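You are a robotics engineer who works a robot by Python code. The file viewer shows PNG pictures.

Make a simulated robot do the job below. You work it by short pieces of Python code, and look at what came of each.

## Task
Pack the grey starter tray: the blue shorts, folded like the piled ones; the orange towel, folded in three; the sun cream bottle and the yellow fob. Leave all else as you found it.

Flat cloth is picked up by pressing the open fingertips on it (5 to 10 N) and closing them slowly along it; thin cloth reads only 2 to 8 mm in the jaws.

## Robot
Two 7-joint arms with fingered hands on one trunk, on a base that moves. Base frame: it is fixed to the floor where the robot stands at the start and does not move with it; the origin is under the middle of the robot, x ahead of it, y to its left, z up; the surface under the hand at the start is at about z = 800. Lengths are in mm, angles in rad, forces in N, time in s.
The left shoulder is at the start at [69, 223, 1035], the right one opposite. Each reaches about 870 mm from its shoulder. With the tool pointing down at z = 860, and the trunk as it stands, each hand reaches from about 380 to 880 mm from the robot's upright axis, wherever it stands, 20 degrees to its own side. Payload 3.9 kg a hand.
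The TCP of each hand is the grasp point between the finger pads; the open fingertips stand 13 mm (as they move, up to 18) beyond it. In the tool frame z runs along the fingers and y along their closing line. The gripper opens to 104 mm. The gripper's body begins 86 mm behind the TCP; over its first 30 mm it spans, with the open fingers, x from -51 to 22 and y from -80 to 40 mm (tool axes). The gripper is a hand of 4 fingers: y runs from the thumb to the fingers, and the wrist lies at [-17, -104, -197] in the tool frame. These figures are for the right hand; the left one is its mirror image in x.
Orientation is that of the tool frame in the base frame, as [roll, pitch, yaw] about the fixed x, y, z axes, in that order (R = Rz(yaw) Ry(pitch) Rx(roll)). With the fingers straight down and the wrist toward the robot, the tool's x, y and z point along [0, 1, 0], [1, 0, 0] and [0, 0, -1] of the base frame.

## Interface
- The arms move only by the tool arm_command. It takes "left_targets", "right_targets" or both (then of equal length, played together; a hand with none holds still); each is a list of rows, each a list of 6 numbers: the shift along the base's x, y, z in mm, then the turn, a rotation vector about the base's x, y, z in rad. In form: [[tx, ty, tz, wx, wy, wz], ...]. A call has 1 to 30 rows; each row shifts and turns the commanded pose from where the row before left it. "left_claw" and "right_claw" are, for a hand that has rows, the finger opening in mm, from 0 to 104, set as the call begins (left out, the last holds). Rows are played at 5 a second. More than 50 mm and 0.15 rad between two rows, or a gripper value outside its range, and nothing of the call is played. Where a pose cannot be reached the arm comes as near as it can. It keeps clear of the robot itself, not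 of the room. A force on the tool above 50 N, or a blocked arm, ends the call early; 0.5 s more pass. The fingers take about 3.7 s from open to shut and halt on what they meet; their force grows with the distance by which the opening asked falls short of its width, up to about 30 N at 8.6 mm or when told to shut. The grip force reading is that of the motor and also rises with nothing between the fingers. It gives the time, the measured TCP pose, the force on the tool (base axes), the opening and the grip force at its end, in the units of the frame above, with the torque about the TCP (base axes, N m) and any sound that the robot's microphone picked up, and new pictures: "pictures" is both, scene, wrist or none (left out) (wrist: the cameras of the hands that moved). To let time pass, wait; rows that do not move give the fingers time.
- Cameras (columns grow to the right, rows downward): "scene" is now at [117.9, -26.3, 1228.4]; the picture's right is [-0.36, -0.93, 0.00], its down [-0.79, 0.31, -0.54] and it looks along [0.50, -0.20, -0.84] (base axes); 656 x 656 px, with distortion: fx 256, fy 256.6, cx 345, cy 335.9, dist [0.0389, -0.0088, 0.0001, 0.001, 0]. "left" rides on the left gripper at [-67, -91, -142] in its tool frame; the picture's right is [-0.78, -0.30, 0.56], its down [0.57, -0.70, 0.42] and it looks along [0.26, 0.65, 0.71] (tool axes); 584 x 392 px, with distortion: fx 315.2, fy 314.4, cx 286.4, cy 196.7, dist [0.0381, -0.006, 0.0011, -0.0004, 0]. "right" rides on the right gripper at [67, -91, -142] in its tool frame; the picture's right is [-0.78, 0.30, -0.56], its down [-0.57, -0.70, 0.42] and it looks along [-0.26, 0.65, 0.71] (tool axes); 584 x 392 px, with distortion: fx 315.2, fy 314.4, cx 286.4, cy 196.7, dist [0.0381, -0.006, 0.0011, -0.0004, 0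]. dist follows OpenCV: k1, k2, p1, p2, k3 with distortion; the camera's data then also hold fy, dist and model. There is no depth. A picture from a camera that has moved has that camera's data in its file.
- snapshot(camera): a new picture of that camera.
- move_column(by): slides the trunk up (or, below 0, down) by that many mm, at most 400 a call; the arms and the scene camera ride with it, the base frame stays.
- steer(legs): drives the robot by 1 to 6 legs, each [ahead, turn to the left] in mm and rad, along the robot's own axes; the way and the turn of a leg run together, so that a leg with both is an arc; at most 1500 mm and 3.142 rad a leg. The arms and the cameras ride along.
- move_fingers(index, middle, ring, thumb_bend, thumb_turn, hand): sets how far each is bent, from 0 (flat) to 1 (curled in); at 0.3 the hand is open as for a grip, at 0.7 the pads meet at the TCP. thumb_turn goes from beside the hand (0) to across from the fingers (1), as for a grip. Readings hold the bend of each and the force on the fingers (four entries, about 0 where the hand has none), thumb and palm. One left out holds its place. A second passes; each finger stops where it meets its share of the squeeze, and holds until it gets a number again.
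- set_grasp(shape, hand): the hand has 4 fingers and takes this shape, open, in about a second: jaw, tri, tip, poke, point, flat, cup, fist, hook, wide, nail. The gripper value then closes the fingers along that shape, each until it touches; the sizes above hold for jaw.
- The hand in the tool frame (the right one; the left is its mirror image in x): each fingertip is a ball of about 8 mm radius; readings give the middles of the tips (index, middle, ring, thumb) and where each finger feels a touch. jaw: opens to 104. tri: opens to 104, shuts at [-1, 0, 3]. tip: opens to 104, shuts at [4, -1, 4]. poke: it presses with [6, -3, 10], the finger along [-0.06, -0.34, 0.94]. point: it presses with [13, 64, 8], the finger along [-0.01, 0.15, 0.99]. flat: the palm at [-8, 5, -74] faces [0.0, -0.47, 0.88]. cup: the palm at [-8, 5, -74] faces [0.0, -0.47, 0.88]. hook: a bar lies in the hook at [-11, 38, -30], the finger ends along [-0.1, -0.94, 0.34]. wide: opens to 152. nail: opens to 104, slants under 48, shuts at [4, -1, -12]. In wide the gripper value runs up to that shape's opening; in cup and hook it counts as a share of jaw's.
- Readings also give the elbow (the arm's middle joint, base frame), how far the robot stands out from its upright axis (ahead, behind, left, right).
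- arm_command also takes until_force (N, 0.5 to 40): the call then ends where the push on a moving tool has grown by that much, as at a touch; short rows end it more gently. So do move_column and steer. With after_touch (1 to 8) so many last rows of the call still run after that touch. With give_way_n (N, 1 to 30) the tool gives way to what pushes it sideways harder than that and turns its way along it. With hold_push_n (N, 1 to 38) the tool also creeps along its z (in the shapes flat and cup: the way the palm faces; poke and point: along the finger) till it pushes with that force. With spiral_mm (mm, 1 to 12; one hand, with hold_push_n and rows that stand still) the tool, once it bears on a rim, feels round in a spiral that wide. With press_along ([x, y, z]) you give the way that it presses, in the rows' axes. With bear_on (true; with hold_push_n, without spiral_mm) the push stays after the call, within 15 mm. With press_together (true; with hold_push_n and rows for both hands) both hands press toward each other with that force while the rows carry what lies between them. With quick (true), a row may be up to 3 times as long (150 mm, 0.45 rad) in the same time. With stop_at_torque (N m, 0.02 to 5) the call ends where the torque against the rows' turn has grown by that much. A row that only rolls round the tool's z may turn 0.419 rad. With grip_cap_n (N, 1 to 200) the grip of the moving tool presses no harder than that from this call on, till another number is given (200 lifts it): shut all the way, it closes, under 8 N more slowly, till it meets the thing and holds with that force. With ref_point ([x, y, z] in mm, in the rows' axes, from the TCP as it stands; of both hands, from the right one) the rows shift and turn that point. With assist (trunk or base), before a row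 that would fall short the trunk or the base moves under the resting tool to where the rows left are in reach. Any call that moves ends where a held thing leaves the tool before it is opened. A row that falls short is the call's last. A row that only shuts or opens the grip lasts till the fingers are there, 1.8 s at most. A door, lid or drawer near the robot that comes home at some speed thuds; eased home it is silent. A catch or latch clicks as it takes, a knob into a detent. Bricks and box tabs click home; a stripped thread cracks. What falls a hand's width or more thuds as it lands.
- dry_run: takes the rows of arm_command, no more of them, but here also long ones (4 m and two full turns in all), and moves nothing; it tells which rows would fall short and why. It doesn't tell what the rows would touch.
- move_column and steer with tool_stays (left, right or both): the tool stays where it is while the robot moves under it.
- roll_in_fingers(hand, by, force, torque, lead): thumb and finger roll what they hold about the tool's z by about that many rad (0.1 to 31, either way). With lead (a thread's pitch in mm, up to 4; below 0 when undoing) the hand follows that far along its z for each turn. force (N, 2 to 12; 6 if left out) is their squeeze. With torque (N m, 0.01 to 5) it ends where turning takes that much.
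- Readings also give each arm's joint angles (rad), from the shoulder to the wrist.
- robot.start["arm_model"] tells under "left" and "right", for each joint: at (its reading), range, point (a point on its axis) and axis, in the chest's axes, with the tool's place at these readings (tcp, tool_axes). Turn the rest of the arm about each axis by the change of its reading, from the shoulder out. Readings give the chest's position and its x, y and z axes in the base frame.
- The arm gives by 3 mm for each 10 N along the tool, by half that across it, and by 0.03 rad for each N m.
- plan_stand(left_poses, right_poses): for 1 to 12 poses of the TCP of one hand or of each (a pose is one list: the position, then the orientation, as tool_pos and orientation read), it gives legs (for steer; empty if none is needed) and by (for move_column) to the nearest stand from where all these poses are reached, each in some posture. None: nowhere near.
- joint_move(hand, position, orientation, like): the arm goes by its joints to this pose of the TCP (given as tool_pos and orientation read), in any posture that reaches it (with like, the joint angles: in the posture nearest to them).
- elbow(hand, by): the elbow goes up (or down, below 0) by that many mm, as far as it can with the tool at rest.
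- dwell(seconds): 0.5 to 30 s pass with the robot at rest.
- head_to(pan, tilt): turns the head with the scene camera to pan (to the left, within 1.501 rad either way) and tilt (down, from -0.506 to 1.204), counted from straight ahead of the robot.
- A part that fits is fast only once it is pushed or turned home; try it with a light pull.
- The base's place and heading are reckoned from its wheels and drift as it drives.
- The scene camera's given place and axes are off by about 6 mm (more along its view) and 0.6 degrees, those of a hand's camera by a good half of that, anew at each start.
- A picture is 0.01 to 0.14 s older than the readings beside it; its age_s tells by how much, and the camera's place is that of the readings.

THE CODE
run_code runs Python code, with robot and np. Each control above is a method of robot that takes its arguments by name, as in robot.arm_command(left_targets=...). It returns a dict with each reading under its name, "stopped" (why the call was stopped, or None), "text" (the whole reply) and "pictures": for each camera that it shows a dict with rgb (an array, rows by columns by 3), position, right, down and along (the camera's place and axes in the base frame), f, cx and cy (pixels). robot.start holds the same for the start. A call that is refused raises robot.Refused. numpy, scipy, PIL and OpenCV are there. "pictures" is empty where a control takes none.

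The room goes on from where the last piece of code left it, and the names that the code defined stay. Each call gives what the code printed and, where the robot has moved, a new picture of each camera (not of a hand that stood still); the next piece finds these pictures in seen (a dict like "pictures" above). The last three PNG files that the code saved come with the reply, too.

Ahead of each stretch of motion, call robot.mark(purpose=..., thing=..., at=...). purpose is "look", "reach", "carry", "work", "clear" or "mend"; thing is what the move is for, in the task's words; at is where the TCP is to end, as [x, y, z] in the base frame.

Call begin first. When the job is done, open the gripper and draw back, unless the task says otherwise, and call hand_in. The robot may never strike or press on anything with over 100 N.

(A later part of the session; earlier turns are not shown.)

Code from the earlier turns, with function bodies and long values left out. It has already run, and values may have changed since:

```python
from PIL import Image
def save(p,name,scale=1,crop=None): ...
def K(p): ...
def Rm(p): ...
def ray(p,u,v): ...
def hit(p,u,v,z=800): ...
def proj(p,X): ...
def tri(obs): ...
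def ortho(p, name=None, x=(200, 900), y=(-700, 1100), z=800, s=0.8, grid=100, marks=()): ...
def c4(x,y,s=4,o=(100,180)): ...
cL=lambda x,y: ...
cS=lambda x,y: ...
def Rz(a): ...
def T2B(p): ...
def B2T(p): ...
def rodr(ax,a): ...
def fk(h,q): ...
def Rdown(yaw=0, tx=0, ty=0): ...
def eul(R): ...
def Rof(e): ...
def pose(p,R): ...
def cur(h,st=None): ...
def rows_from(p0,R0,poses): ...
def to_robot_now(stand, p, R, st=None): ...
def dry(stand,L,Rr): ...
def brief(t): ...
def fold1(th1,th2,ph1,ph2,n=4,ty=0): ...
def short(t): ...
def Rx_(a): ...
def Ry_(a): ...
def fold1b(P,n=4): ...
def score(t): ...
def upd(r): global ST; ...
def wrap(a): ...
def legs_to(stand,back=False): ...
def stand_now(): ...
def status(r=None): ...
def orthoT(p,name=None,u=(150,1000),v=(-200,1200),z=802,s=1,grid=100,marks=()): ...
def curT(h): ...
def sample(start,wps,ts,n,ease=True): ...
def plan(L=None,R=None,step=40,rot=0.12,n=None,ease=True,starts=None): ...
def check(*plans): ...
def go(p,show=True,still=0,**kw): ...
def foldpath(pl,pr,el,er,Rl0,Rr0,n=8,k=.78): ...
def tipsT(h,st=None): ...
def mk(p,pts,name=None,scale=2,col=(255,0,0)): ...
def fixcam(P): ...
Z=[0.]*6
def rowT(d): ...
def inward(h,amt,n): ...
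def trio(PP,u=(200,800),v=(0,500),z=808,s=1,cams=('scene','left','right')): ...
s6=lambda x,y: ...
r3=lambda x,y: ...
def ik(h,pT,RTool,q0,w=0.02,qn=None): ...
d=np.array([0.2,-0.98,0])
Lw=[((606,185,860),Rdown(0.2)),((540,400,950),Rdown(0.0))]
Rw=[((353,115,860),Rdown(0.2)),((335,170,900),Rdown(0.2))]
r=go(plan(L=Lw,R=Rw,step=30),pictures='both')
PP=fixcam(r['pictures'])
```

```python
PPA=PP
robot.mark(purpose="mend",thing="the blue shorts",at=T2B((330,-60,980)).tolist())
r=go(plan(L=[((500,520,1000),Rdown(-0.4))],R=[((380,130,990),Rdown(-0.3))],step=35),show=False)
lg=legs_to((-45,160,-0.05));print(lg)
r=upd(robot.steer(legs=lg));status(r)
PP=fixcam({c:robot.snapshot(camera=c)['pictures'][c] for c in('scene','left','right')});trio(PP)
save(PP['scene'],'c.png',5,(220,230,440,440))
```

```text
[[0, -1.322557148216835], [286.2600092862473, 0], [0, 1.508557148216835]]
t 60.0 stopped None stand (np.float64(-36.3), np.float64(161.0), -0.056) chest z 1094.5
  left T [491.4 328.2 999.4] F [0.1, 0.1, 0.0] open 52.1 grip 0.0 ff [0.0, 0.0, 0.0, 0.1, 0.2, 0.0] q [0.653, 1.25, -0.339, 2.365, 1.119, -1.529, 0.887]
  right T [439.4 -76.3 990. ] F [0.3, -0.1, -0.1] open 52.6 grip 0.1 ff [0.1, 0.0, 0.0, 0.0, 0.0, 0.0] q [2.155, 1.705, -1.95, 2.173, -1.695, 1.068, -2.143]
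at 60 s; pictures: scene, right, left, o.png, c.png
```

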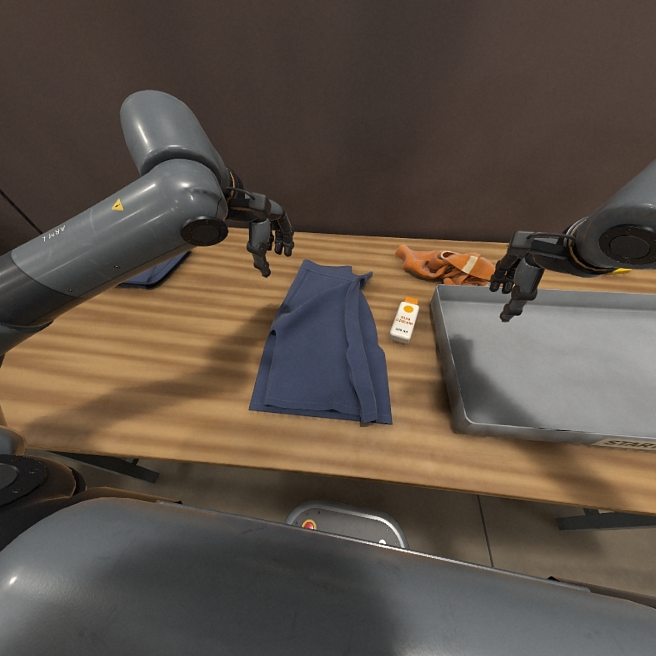

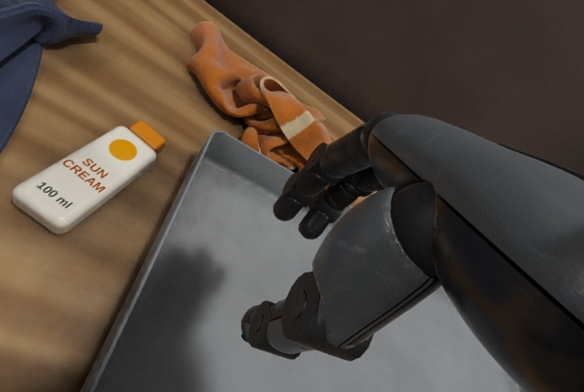

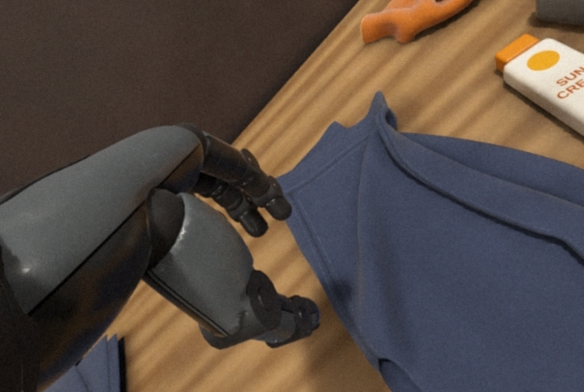

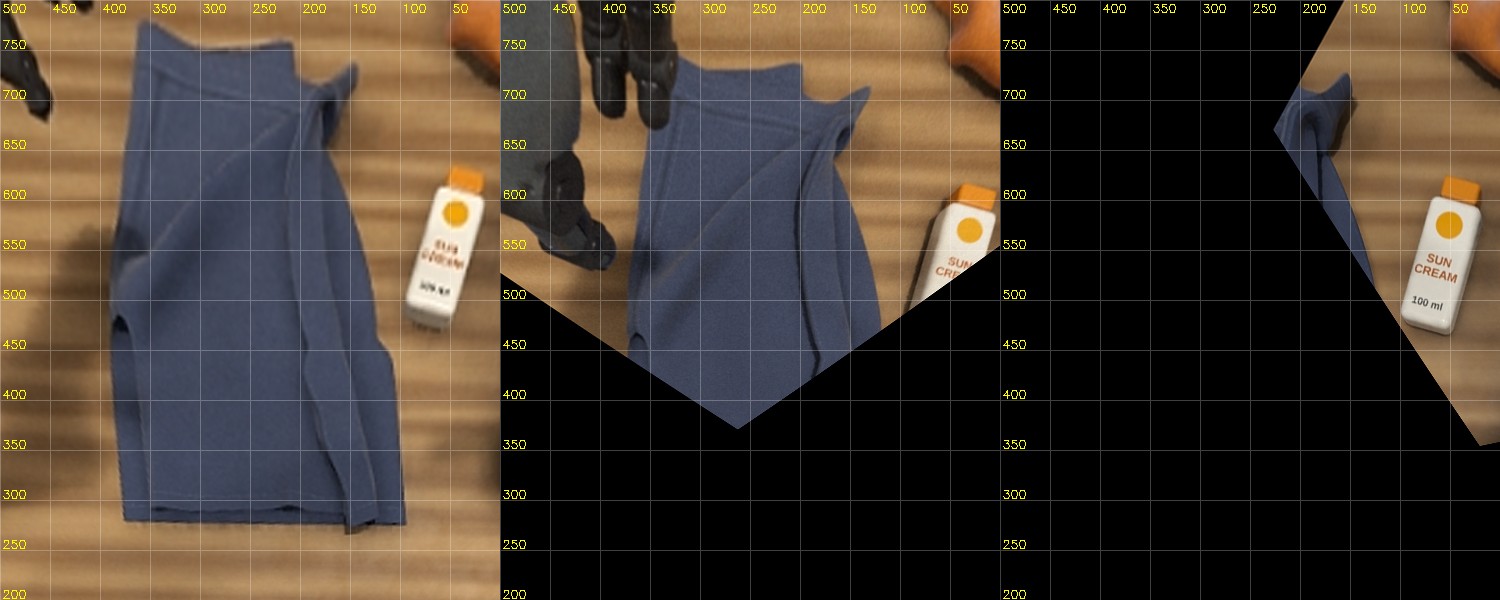

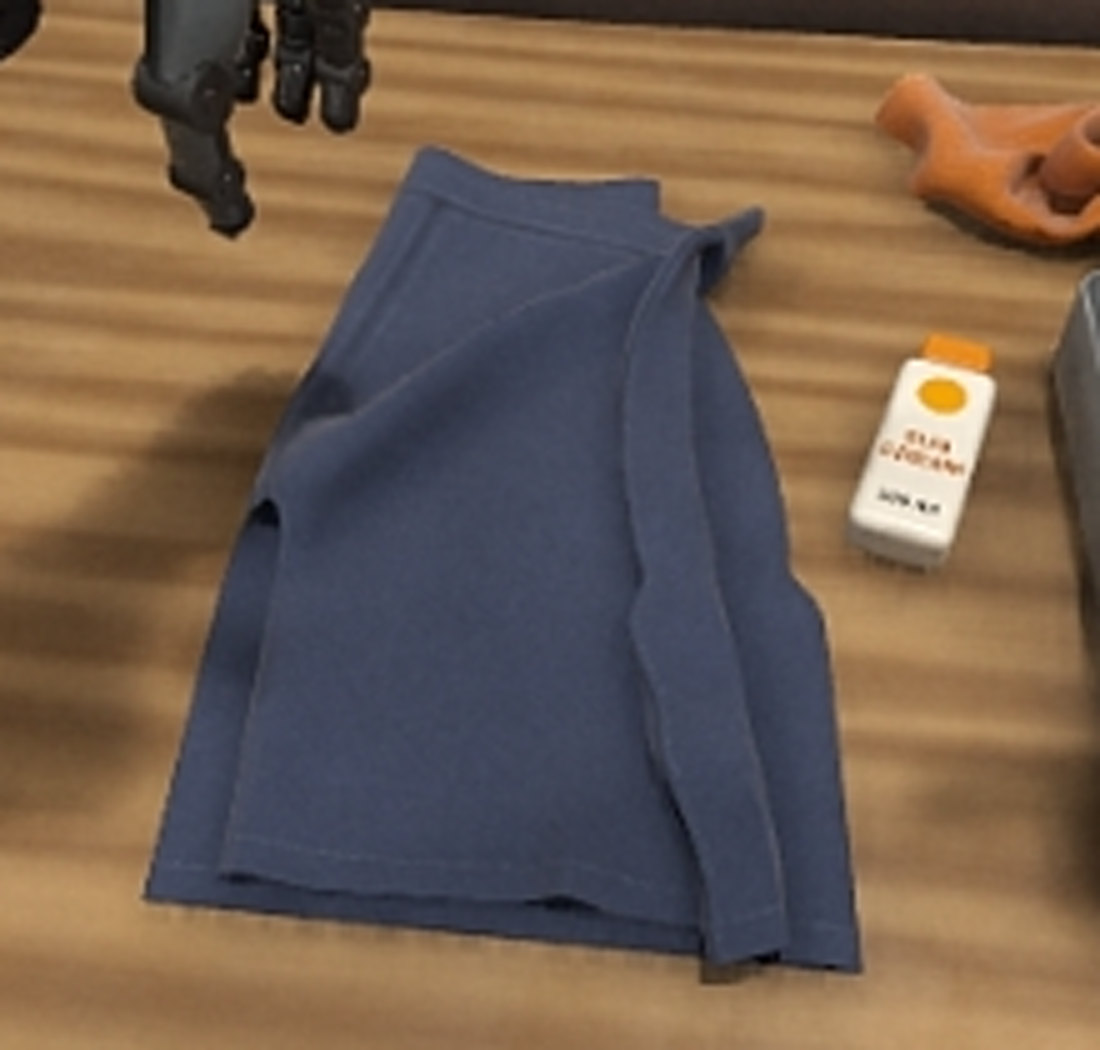

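```python
YL,YR=-1.5,-1.35
GL=(np.array([630,178,850.]),Rdown(YL));GR=(np.array([305,145,850.]),Rdown(YR))
pa=plan(L=[((600,215,910),Rdown(-1.2)),GL],R=[((330,110,910),Rdown(-1.1)),GR],step=35)
S_={'left':GL,'right':GR}
for tl in (0.5,0.3,0):
    Lw=[((630,178,817),Rdown(YL)),((632,152,817),Rdown(YL)),((645,260,960),Rx_(tl/2)@Rdown(YL)),((655,410,1000),Rx_(tl*.6)@Rdown(YL)),((655,260,950),Rx_(tl)@Rdown(YL)),((655,205,830),Rx_(tl)@Rdown(YL))]
    Rw=[((305,145,817),Rdown(YR)),((311,120,817),Rdown(YR)),((305,230,1010),Rx_(tl/2)@Rdown(YR)),((305,410,1080),Rx_(tl*.6)@Rdown(YR)),((305,210,1000),Rx_(tl)@Rdown(YR)),((305,120,830),Rx_(tl)@Rdown(YR))]
    print(tl,check(pa),check(pa,plan(L=Lw,R=Rw,starts=S_)))
```

```text
0.5 (12, 1, 'every row is in reach') (43, 2, "right hand : row 14, 15 (row 14: the arm would meet the robot's body; short by 64.0 mm and 0.035 rad; another posture of the arm reaches the last pose)")
0.3 (12, 1, 'every row is in reach') (43, 2, "right hand : row 13, 14, 15, 16 (row 13: the arm would meet the robot's body; short by 32.0 mm and 0.0 rad; another posture of the arm reaches the last pose)")
0 (12, 1, 'every row is in reach') (43, 2, "right hand : row 13, 14, 15, 16 (row 13: the arm would meet the robot's body; short by 68.0 mm and 0.0 rad; another posture of the arm reaches the last pose)")
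at 60 s; pictures: scene
```

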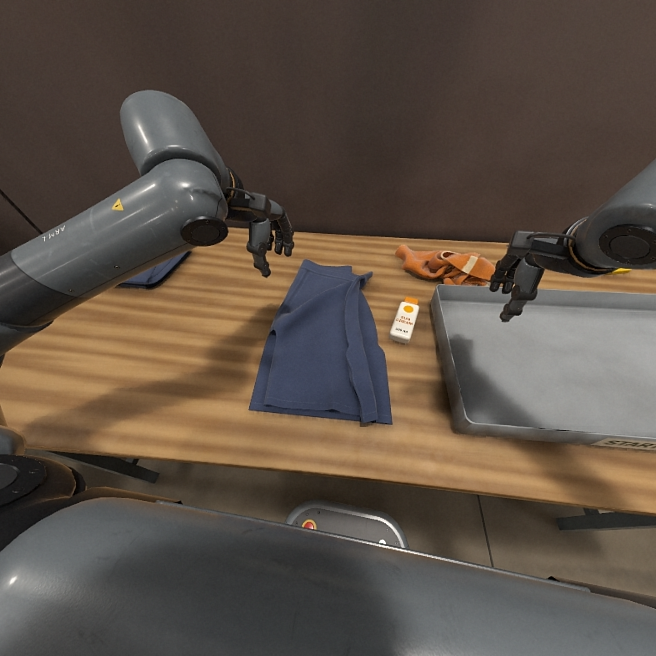

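```python
for tr,va,ua in ((0.7,400,305),(0.9,400,305),(0.7,380,315),(1.1,400,305)):
    tl=.5
    Lw=[((630,178,817),Rdown(YL)),((632,152,817),Rdown(YL)),((645,260,960),Rx_(tl/2)@Rdown(YL)),((655,410,1000),Rx_(tl*.6)@Rdown(YL)),((655,260,950),Rx_(tl)@Rdown(YL)),((655,205,830),Rx_(tl)@Rdown(YL))]
    Rw=[((305,145,817),Rdown(YR)),((311,120,817),Rdown(YR)),((305,230,1010),Rx_(tr*.6)@Rdown(YR)),((ua,va,1075),Rx_(tr)@Rdown(YR)),((305,210,1000),Rx_(tr)@Rdown(YR)),((305,120,835),Rx_(.7)@Rdown(YR))]
    print(tr,va,check(pa,plan(L=Lw,R=Rw,starts=S_)))
```

```text
0.7 400 (42, 2, 'every row is in reach')
0.9 400 (42, 2, 'every row is in reach')
0.7 380 (41, 2, 'every row is in reach')
1.1 400 (42, 2, 'every row is in reach')
at 60 s; pictures: scene
```

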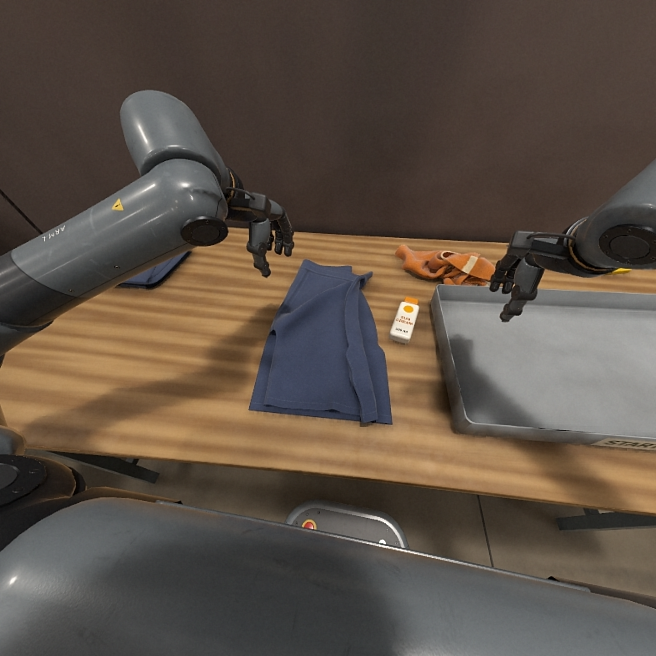

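```python
robot.mark(purpose="mend",thing="the blue shorts",at=T2B((305,145,817)).tolist())
r=go(pa,pictures='both')
PP=fixcam(r['pictures'])
def wristview(PP,zs=808,half=130,hands=('left','right'),name='o.png'):
    ims=[]
    for h in hands:
        p=curT(h)[0];t=tipsT(h);print(h,t)
        ims.append(orthoT(PP[h],u=(p[0]-half,p[0]+half+.01),v=(p[1]-half,p[1]+half+.01),s=300/half,grid=50,z=zs,marks=t)[:598,:598])
    Image.fromarray(np.hstack(ims)).save(name)
wristview(PP,813)
```

```text
t 63.0 stopped None stand (np.float64(-36.3), np.float64(161.0), -0.056) chest z 1094.8
  left T [629.5 177.5 850.3] F [0.1, -0.2, 0.1] open 52.1 grip 0.0 ff [0.0, 0.0, 0.1, 0.1, 0.1, 0.0] q [1.066, 0.569, -0.719, 1.246, 1.518, -1.325, -0.773]
  right T [304.1 144.5 849.9] F [0.1, -0.2, 0.1] open 52.6 grip 0.0 ff [0.0, 0.1, 0.1, 0.1, 0.1, 0.0] q [2.058, 0.394, -1.852, 1.876, -1.299, 1.567, -0.159]
  # left joints allow a turn about the tool's z of: [0.524, -2.443]
  # right joints allow a turn about the tool's z of: [3.84, -4.189]
left [[621.9 142.9 846.4]
 [642.8 144.  846.6]
 [663.1 145.9 849.1]
 [627.2 212.8 847.8]]
right [[321.8 113.4 847.2]
 [300.8 110.5 845.7]
 [280.3 104.1 848.8]
 [296.4 179.3 847.2]]
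at 63 s; pictures: scene, right, left, o.png
```

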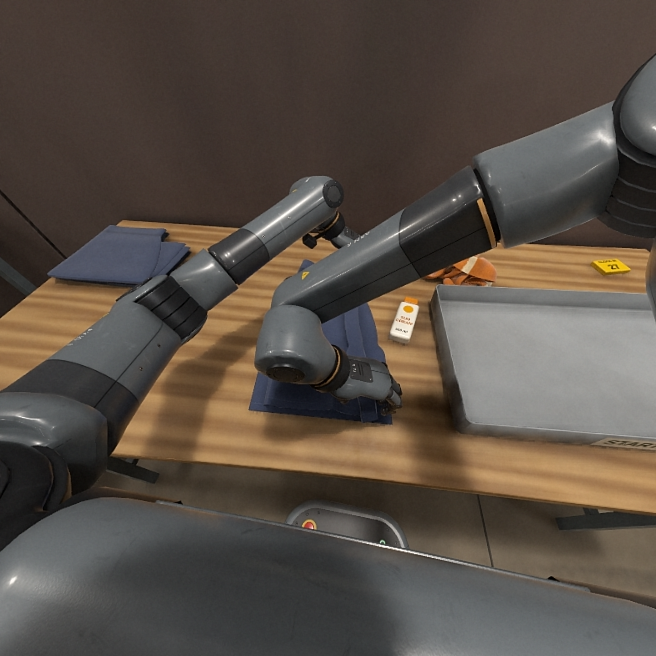

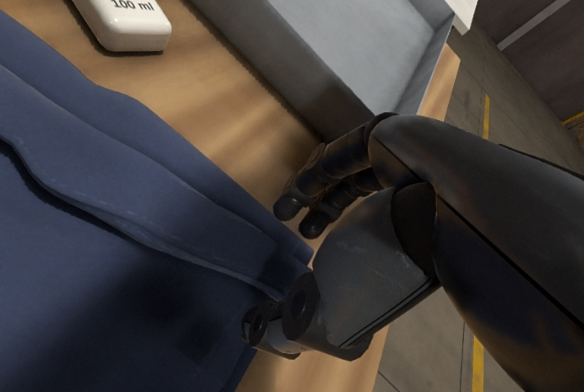

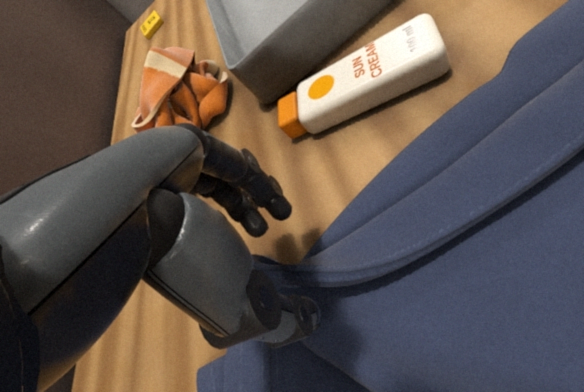

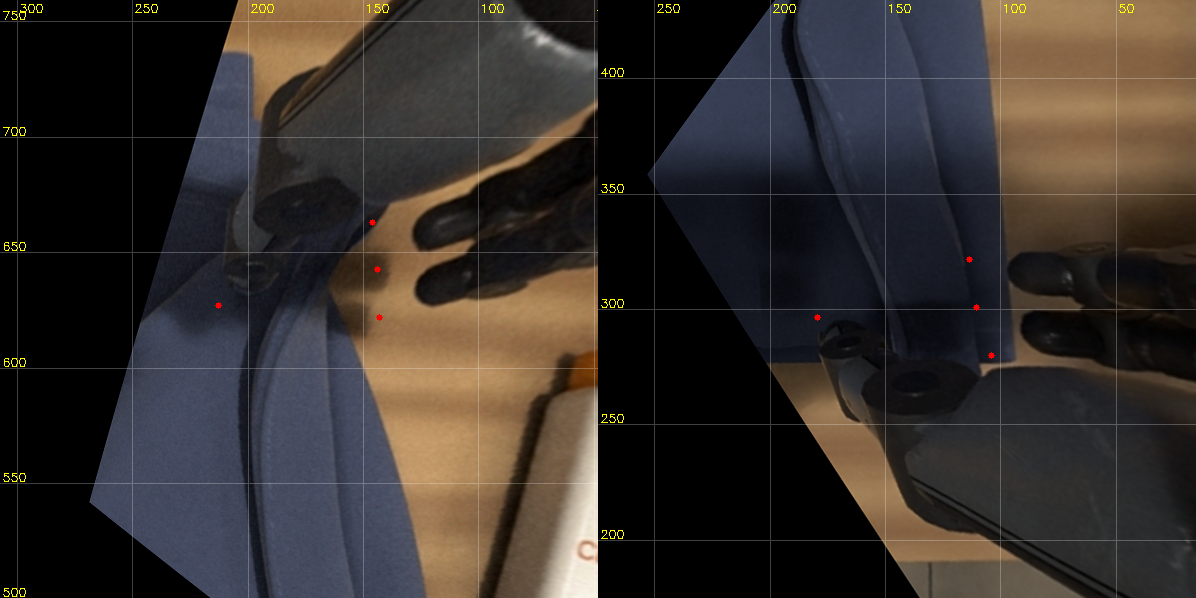

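```python
p1=plan(L=[((630,178,828),Rdown(YL))],R=[((315,131,829),Rdown(YR))],step=12,ease=False)
p1={k:v+[[0,0,-3.1,0,0,0]]*4 for k,v in p1.items()}
r=go(p1,still=2,until_force=2.5)
print(tipsT('left'),tipsT('right'))
```

```text
t 65.5 stopped None stand (np.float64(-36.3), np.float64(161.0), -0.056) chest z 1094.8
  left T [630.7 178.4 816.3] F [0.0, -0.4, 2.0] open 52.8 grip 0.1 ff [0.0, 0.1, 0.0, 0.0, 0.0, 0.1] q [1.031, 0.539, -0.735, 1.203, 1.497, -1.283, -0.813]
  right T [315.6 131.6 816.6] F [0.2, 0.0, 0.6] open 51.7 grip 0.0 ff [0.0, 0.0, 0.0, 0.1, 0.0, 0.1] q [1.998, 0.382, -1.913, 1.85, -1.361, 1.518, -0.171]
  # left joints allow a turn about the tool's z of: [0.524, -2.094]
  # right joints allow a turn about the tool's z of: [3.84, -4.189]
[[623.2 143.8 812.4]
 [644.2 145.  812.6]
 [664.4 147.  814.9]
 [629.1 213.6 812.9]] [[333.3 100.5 813.7]
 [312.2  97.6 812.3]
 [291.7  91.1 815.6]
 [307.9 166.4 814. ]]
at 65 s; pictures: scene, right, left
```

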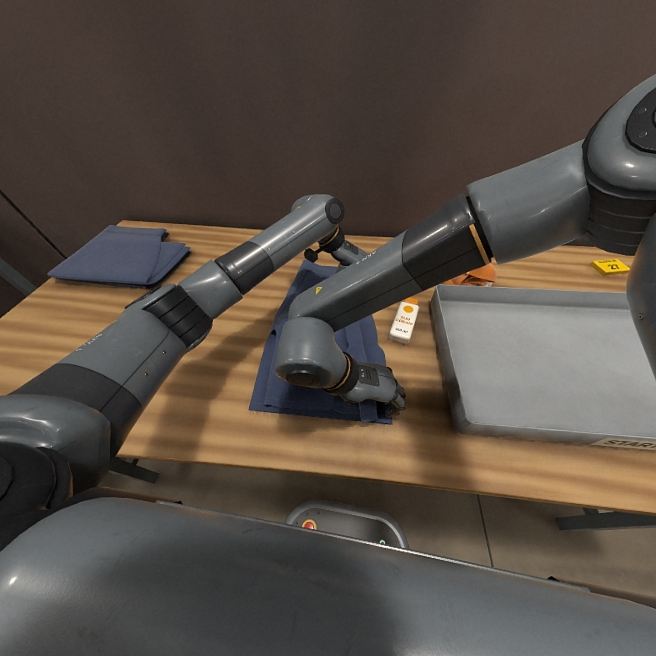

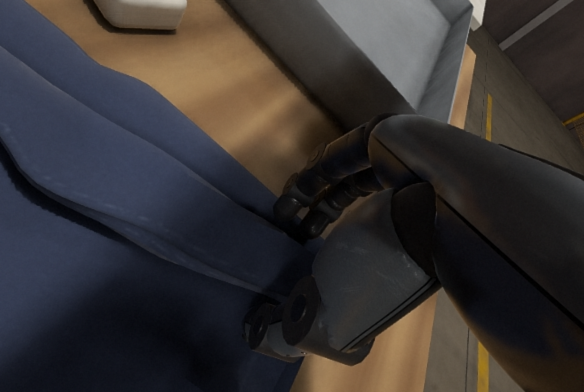

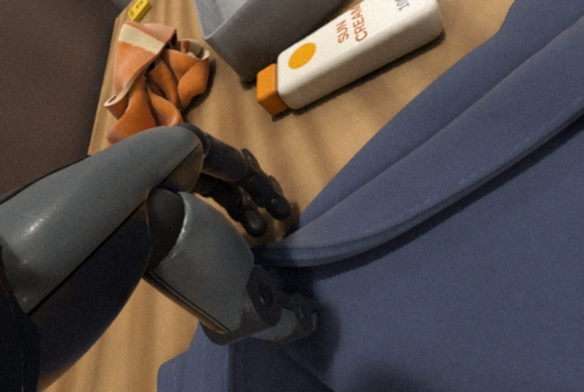

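```python
r=upd(robot.arm_command(left_targets=[rowT((0,0,3))]+inward('left',-14,8)+[Z]*4,right_targets=[rowT((0,0,1))]+inward('right',-22,8)+[Z]*4,left_claw=0,right_claw=0,pictures='both'));status(r)
PP=fixcam(r['pictures']);save(PP['left'],'a.png',2);save(PP['right'],'b.png',2)
```

```text
t 68.4 stopped None stand (np.float64(-36.3), np.float64(161.0), -0.056) chest z 1094.8
  left T [631.2 164.7 818.7] F [-0.3, 0.2, 0.9] open 0.0 grip 29.9 ff [0.0, 0.1, 0.0, 0.0, 0.1, 0.1] q [1.051, 0.511, -0.742, 1.183, 1.489, -1.279, -0.799]
  right T [319.4 110.9 818.4] F [0.1, 0.5, 2.0] open 0.0 grip 30.1 ff [0.0, 0.0, 0.1, 0.0, 0.0, 0.1] q [2.0, 0.447, -1.936, 1.902, -1.388, 1.504, -0.183]
  # left joints allow a turn about the tool's z of: [0.524, -2.094]
  # right joints allow a turn about the tool's z of: [3.665, -4.189]
at 68 s; pictures: scene, right, left, a.png, b.png
```

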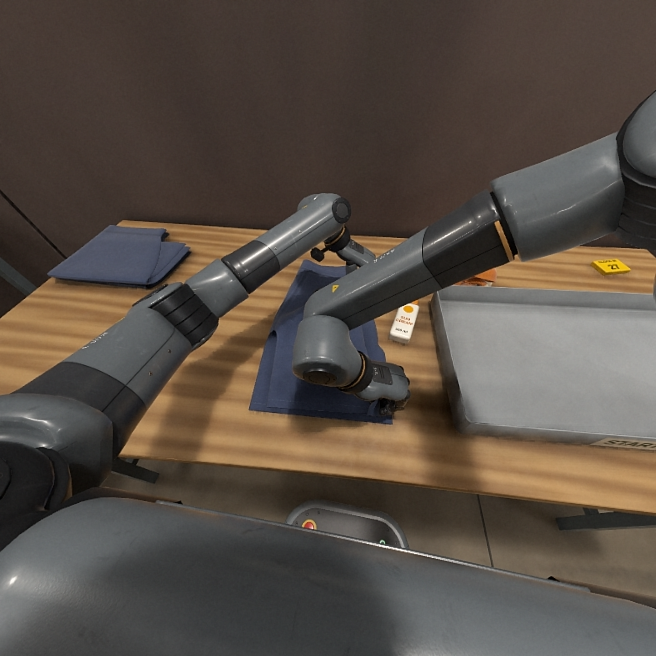

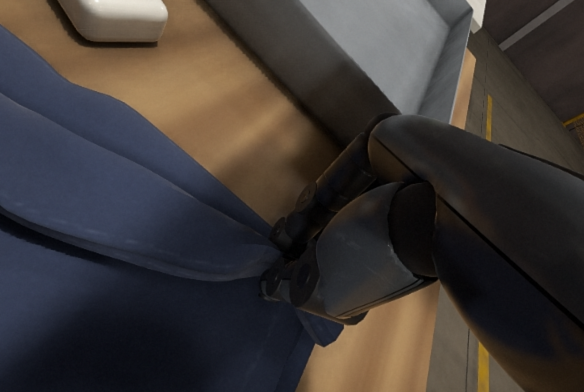

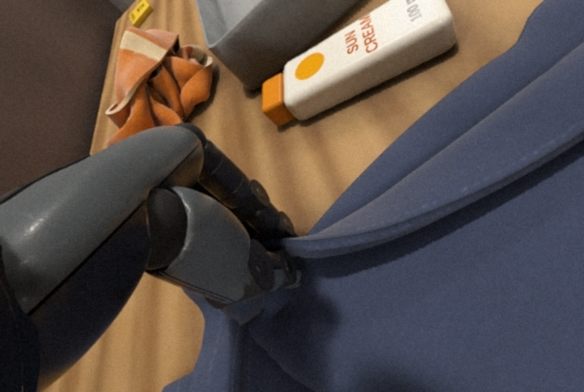

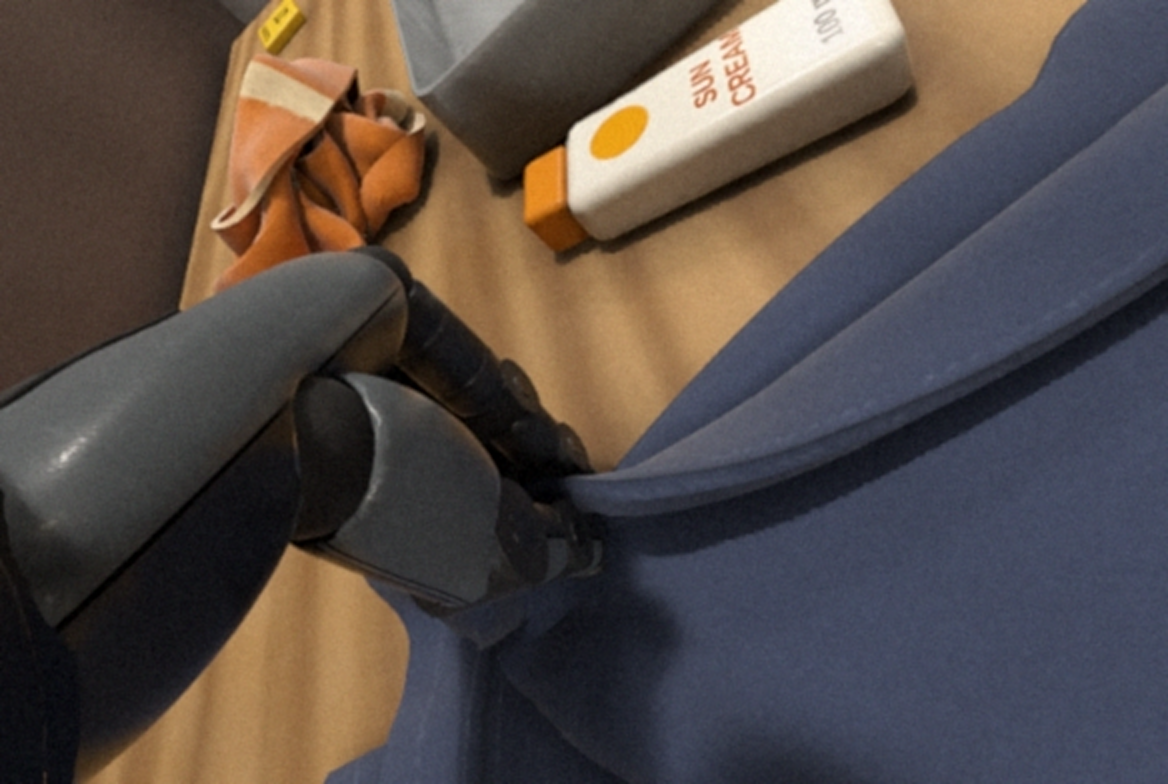

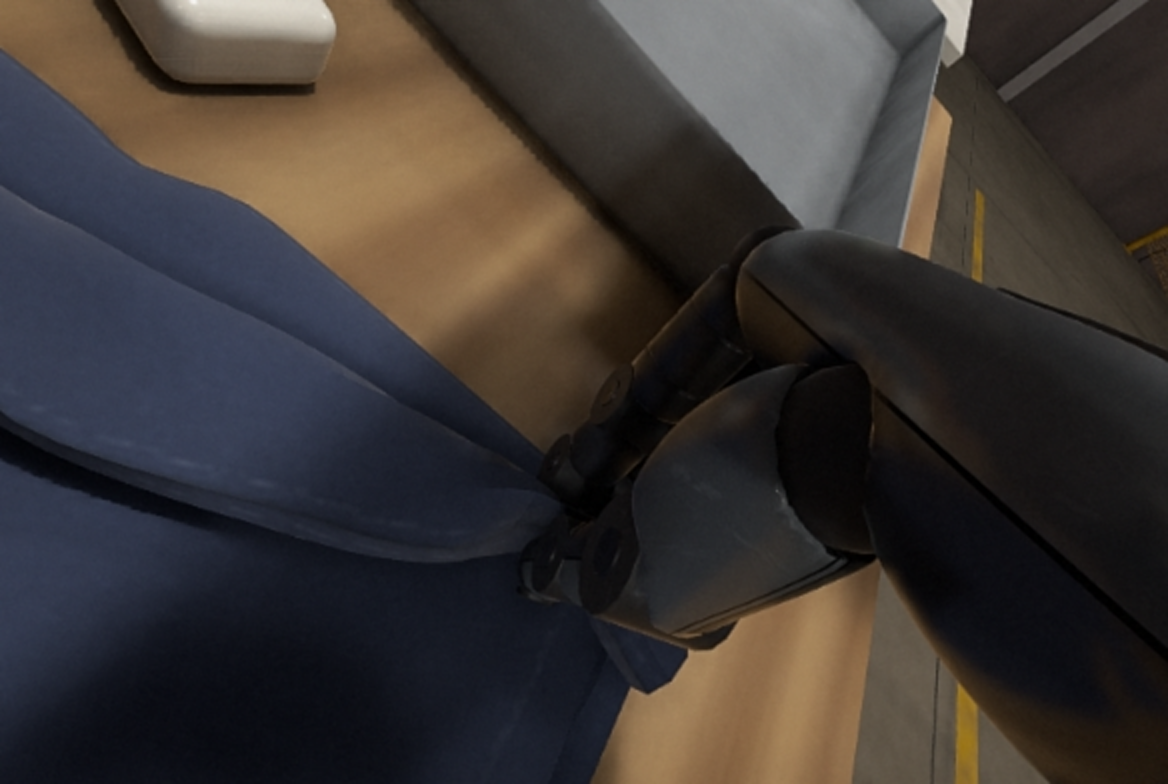

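```python
Lw=[((634,175,850),Rx_(.2)@Rdown(YL)),((642,215,910),Rx_(.6)@Rdown(YL))]
Rw=[((317,120,855),Rx_(.25)@Rdown(YR)),((315,165,930),Rx_(.8)@Rdown(YR))]
p=plan(L=Lw,R=Rw,step=20);print(check(p))
r=go(p,pictures='both')
```

```text
(7, 1, 'every row is in reach')
t 70.3 stopped None stand (np.float64(-36.3), np.float64(161.0), -0.056) chest z 1094.8
  left T [641.8 214.3 909.5] F [-0.3, -0.7, -0.7] open 0.0 grip 29.9 ff [0.0, 0.0, 0.0, 0.1, 0.0, 0.1] q [1.396, 0.438, -0.969, 1.004, 1.314, -1.667, -0.67]
  right T [315.8 164.5 929.2] F [0.2, 0.3, -0.3] open 0.0 grip 29.8 ff [0.0, 0.0, 0.0, 0.0, 0.0, 0.0] q [1.951, 1.114, -1.712, 2.26, -1.347, 1.035, -0.34]
  # left joints allow a turn about the tool's z of: [0.175, -2.094]
  # right joints allow a turn about the tool's z of: [3.84, -0.698]
at 70 s; pictures: scene, right, left
```

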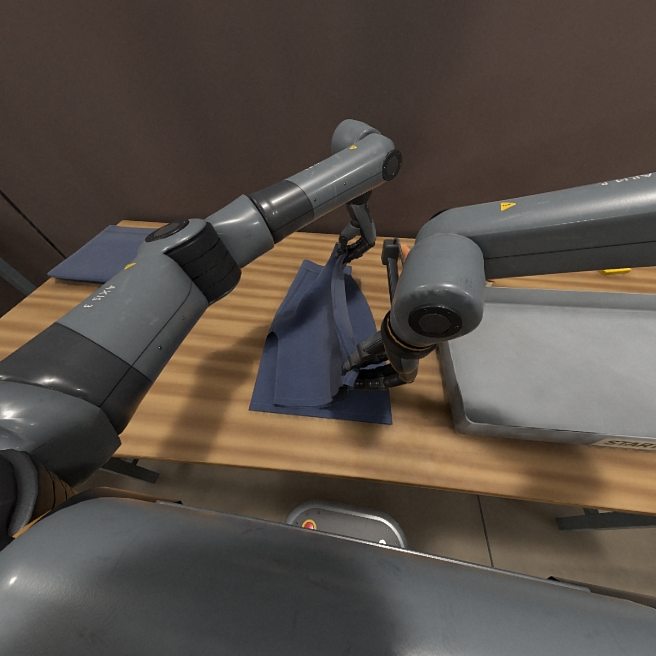

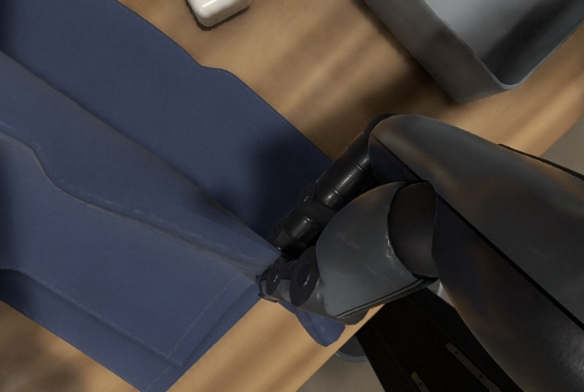

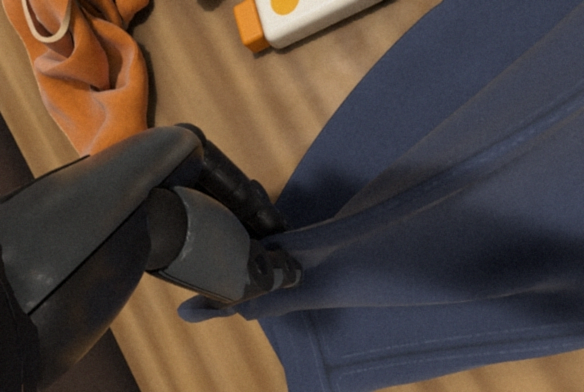

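```python
Lw=[((648,310,970),Rx_(.75)@Rdown(YL)),((652,405,992),Rx_(.8)@Rdown(YL))]
Rw=[((315,275,1030),Rx_(1.05)@Rdown(YR)),((315,395,1068),Rx_(1.2)@Rdown(YR))]
p=plan(L=Lw,R=Rw,step=28);print(check(p))
if 'every' in check(p)[2]:
    r=go(p,pictures='both')
    PP=fixcam(r['pictures']);save(PP['scene'],'c.png',4,(130,200,440,440))
```

```text
(10, 1, 'every row is in reach')
t 73.6 stopped None stand (np.float64(-36.2), np.float64(160.9), -0.056) chest z 1093.9
  left T [652.3 405.4 991.6] F [-2.1, -1.1, 0.0] open 0.0 grip 30.3 ff [0.1, 0.1, 0.1, 0.1, 0.0, 0.0] q [1.433, 0.763, -0.997, 1.084, 1.312, -1.859, -0.901]
  right T [ 315.2  395.3 1067.9] F [2.5, 0.6, -0.9] open 0.0 grip 29.5 ff [0.0, 0.1, 0.1, 0.1, 0.1, 0.0] q [2.091, 0.632, -1.466, 1.817, -1.134, 0.827, -0.168]
  # left joints allow a turn about the tool's z of: [0.0, -2.094]
  # right joints allow a turn about the tool's z of: [1.92, -1.571]
at 74 s; pictures: scene, right, left, c.png
```

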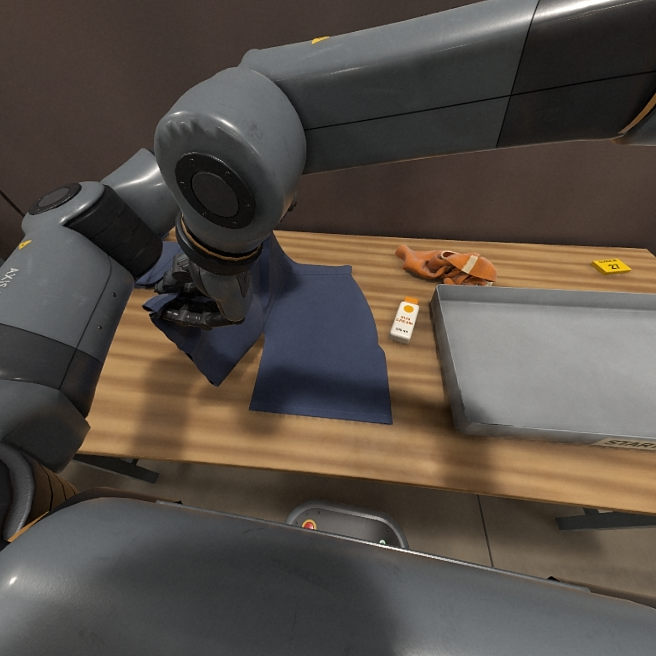

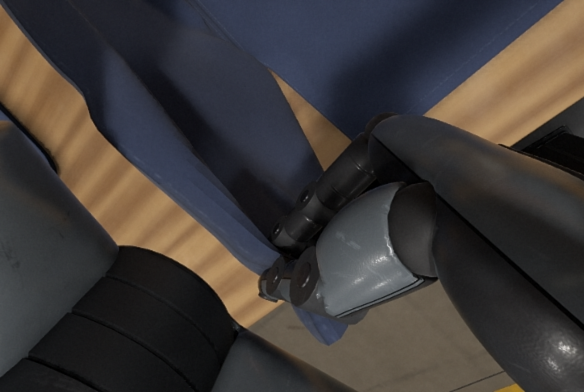

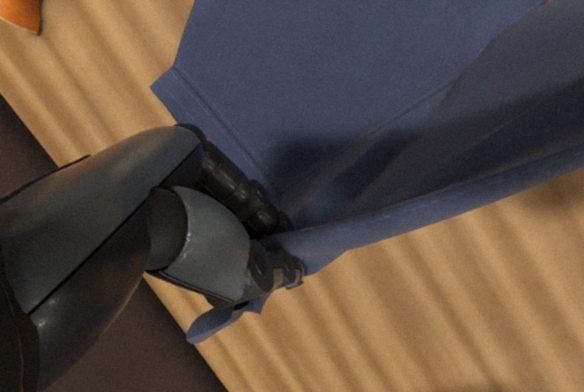

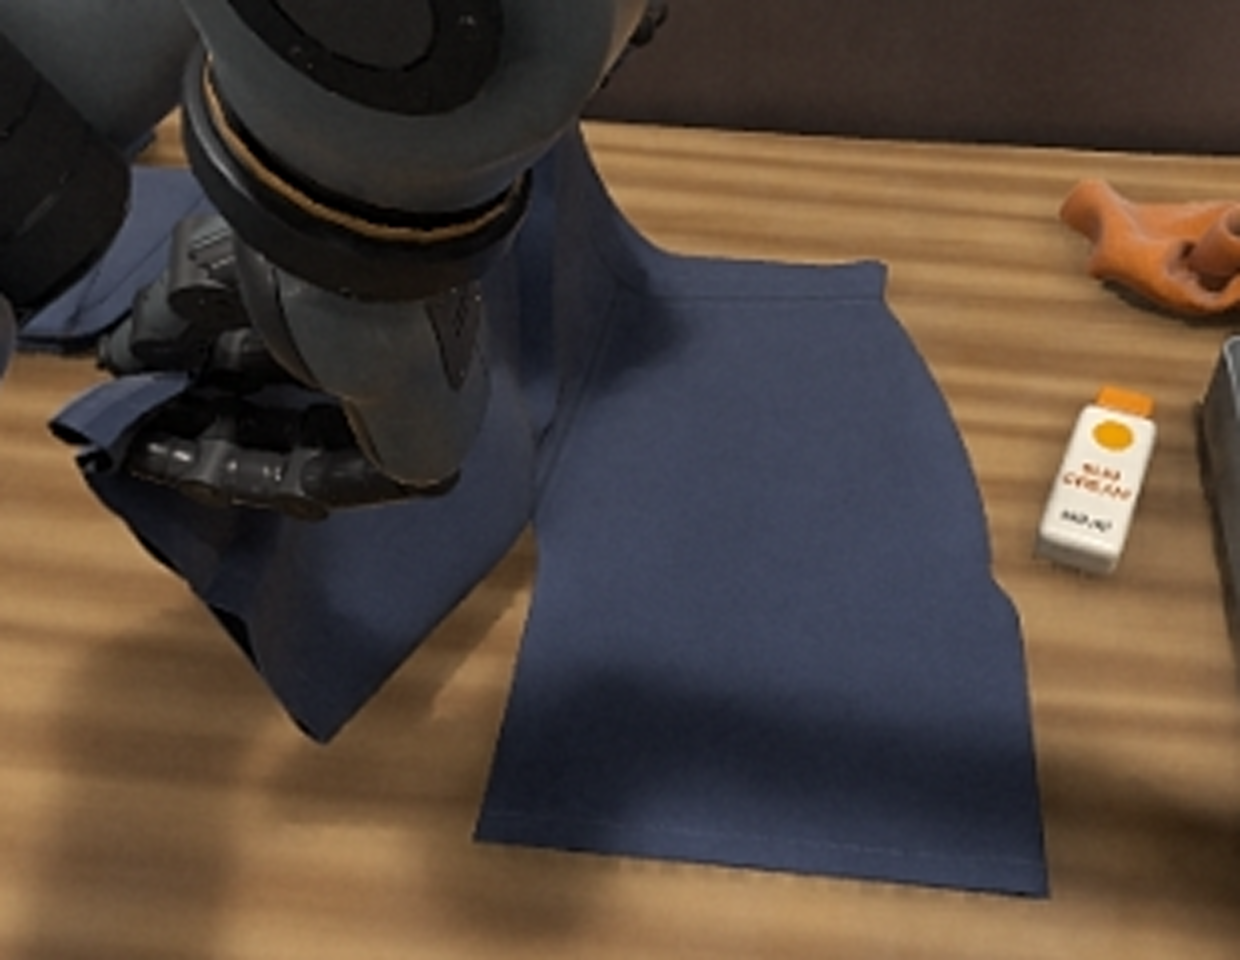

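```python
Lw=[((647,330,975),Rx_(.8)@Rdown(YL)),((647,255,925),Rx_(.75)@Rdown(YL)),((647,215,850),Rx_(.7)@Rdown(YL))]
Rw=[((320,290,1040),Rx_(1.2)@Rdown(YR)),((320,190,965),Rx_(1.1)@Rdown(YR)),((320,150,862),Rx_(1.0)@Rdown(YR))]
p=plan(L=Lw,R=Rw,step=26);c=check(p);print(c)
if 'every' in c[2]:
    r=go(p,pictures='both')
    PP=fixcam(r['pictures']);save(PP['scene'],'c.png',5,(220,230,440,440));trio(PP,z=804)
```

```text
(14, 1, 'every row is in reach')
t 78.6 stopped None stand (np.float64(-36.2), np.float64(160.9), -0.056) chest z 1094.5
  left T [647.7 214.6 850.3] F [0.3, -0.9, -0.2] open 0.0 grip 30.1 ff [0.0, 0.0, 0.0, 0.0, 0.0, 0.0] q [1.384, 0.332, -1.096, 0.853, 1.26, -1.592, -0.703]
  right T [320.2 150.  862.3] F [0.3, 0.2, 0.0] open 0.0 grip 30.3 ff [0.0, 0.0, 0.1, 0.0, 0.1, 0.0] q [1.679, 1.225, -1.78, 2.304, -1.583, 0.75, -0.407]
  # left joints allow a turn about the tool's z of: [0.175, -2.443]
  # right joints allow a turn about the tool's z of: [4.014, -0.524]
at 79 s; pictures: scene, right, left, c.png, o.png
```

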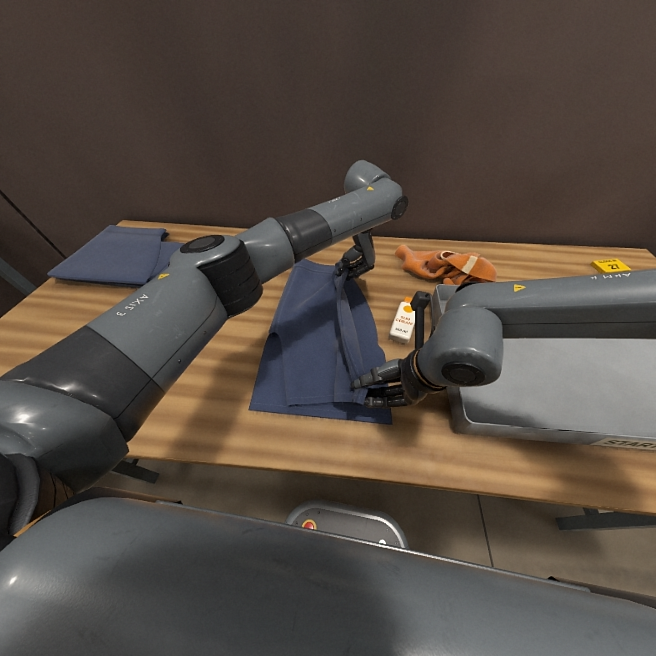

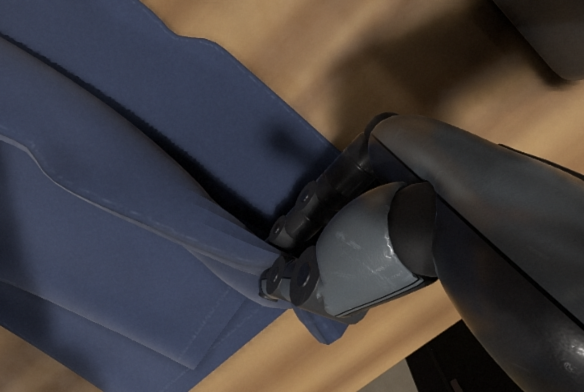

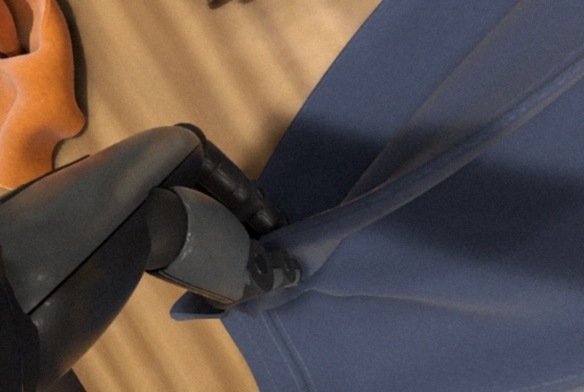

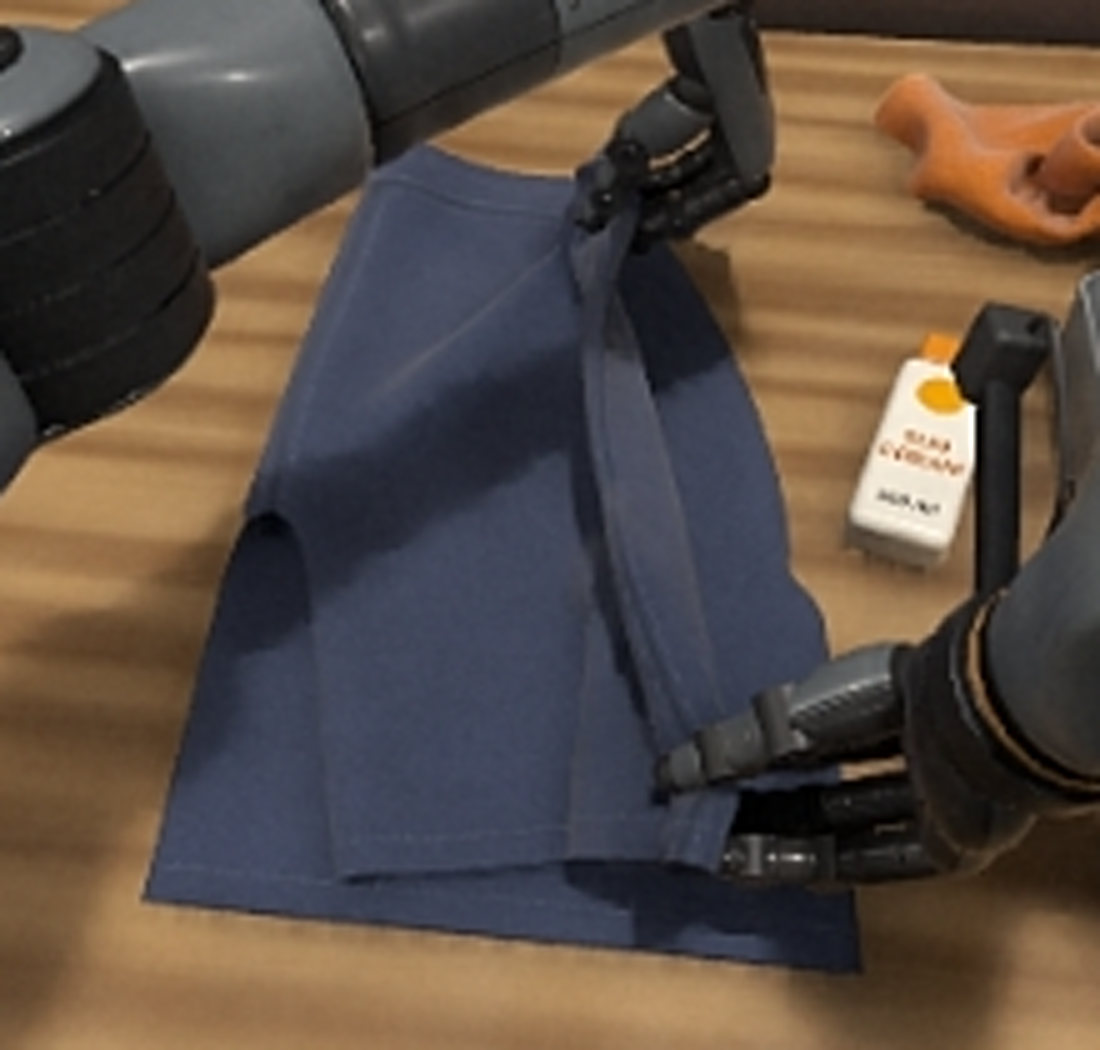

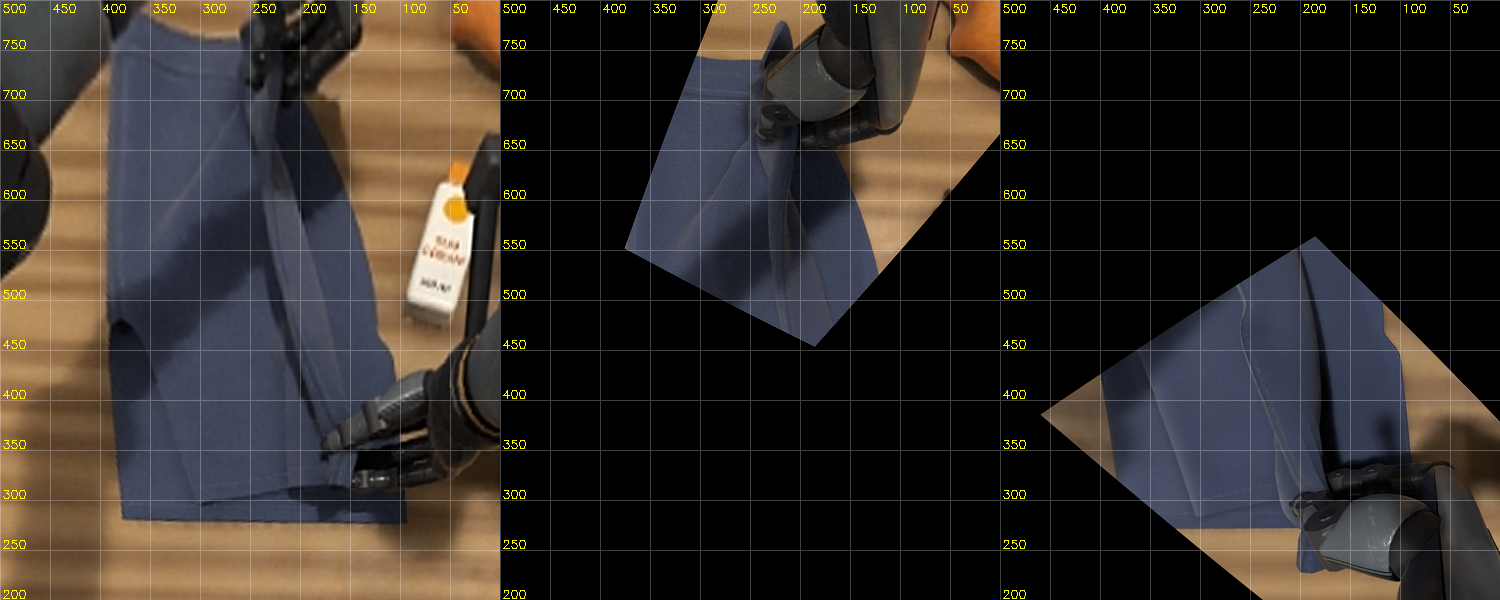

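```python
print([B2T(hit(PP['scene'],210.5,385.5,z)) for z in (805,825,850)])
Lw=[((647,260,915),Rx_(.7)@Rdown(YL)),((645,365,978),Rx_(.7)@Rdown(YL))]
Rw=[((320,235,960),Rx_(.95)@Rdown(YR)),((315,385,1050),Rx_(.9)@Rdown(YR))]
p=plan(L=Lw,R=Rw,step=30);c=check(p);print(c)
if 'every' in c[2]:
    r=go(p,pictures='both')
    PP=fixcam(r['pictures']);save(PP['scene'],'c.png',4,(130,200,440,440));trio(PP,z=804,v=(100,600))
```

```text
[array([325.1, 472.1, 805. ]), array([315.7, 459.7, 825. ]), array([304. , 444.2, 850. ])]
(11, 1, 'every row is in reach')
t 81.4 stopped None stand (np.float64(-36.3), np.float64(161.0), -0.056) chest z 1094.8
  left T [644.6 365.5 977.5] F [-0.2, -0.5, -0.8] open 0.0 grip 29.8 ff [0.0, 0.1, 0.1, 0.0, 0.0, 0.0] q [1.379, 0.744, -0.913, 1.157, 1.342, -1.831, -0.824]
  right T [ 315.   385.9 1049.7] F [0.7, 0.3, -0.6] open 0.0 grip 29.7 ff [0.0, 0.0, 0.0, 0.1, 0.1, 0.0] q [2.138, 0.492, -1.442, 1.649, -1.098, 1.168, -0.213]
  # left joints allow a turn about the tool's z of: [0.175, -2.094]
  # right joints allow a turn about the tool's z of: [5.934, -2.094]
at 82 s; pictures: scene, right, left, c.png, o.png
```

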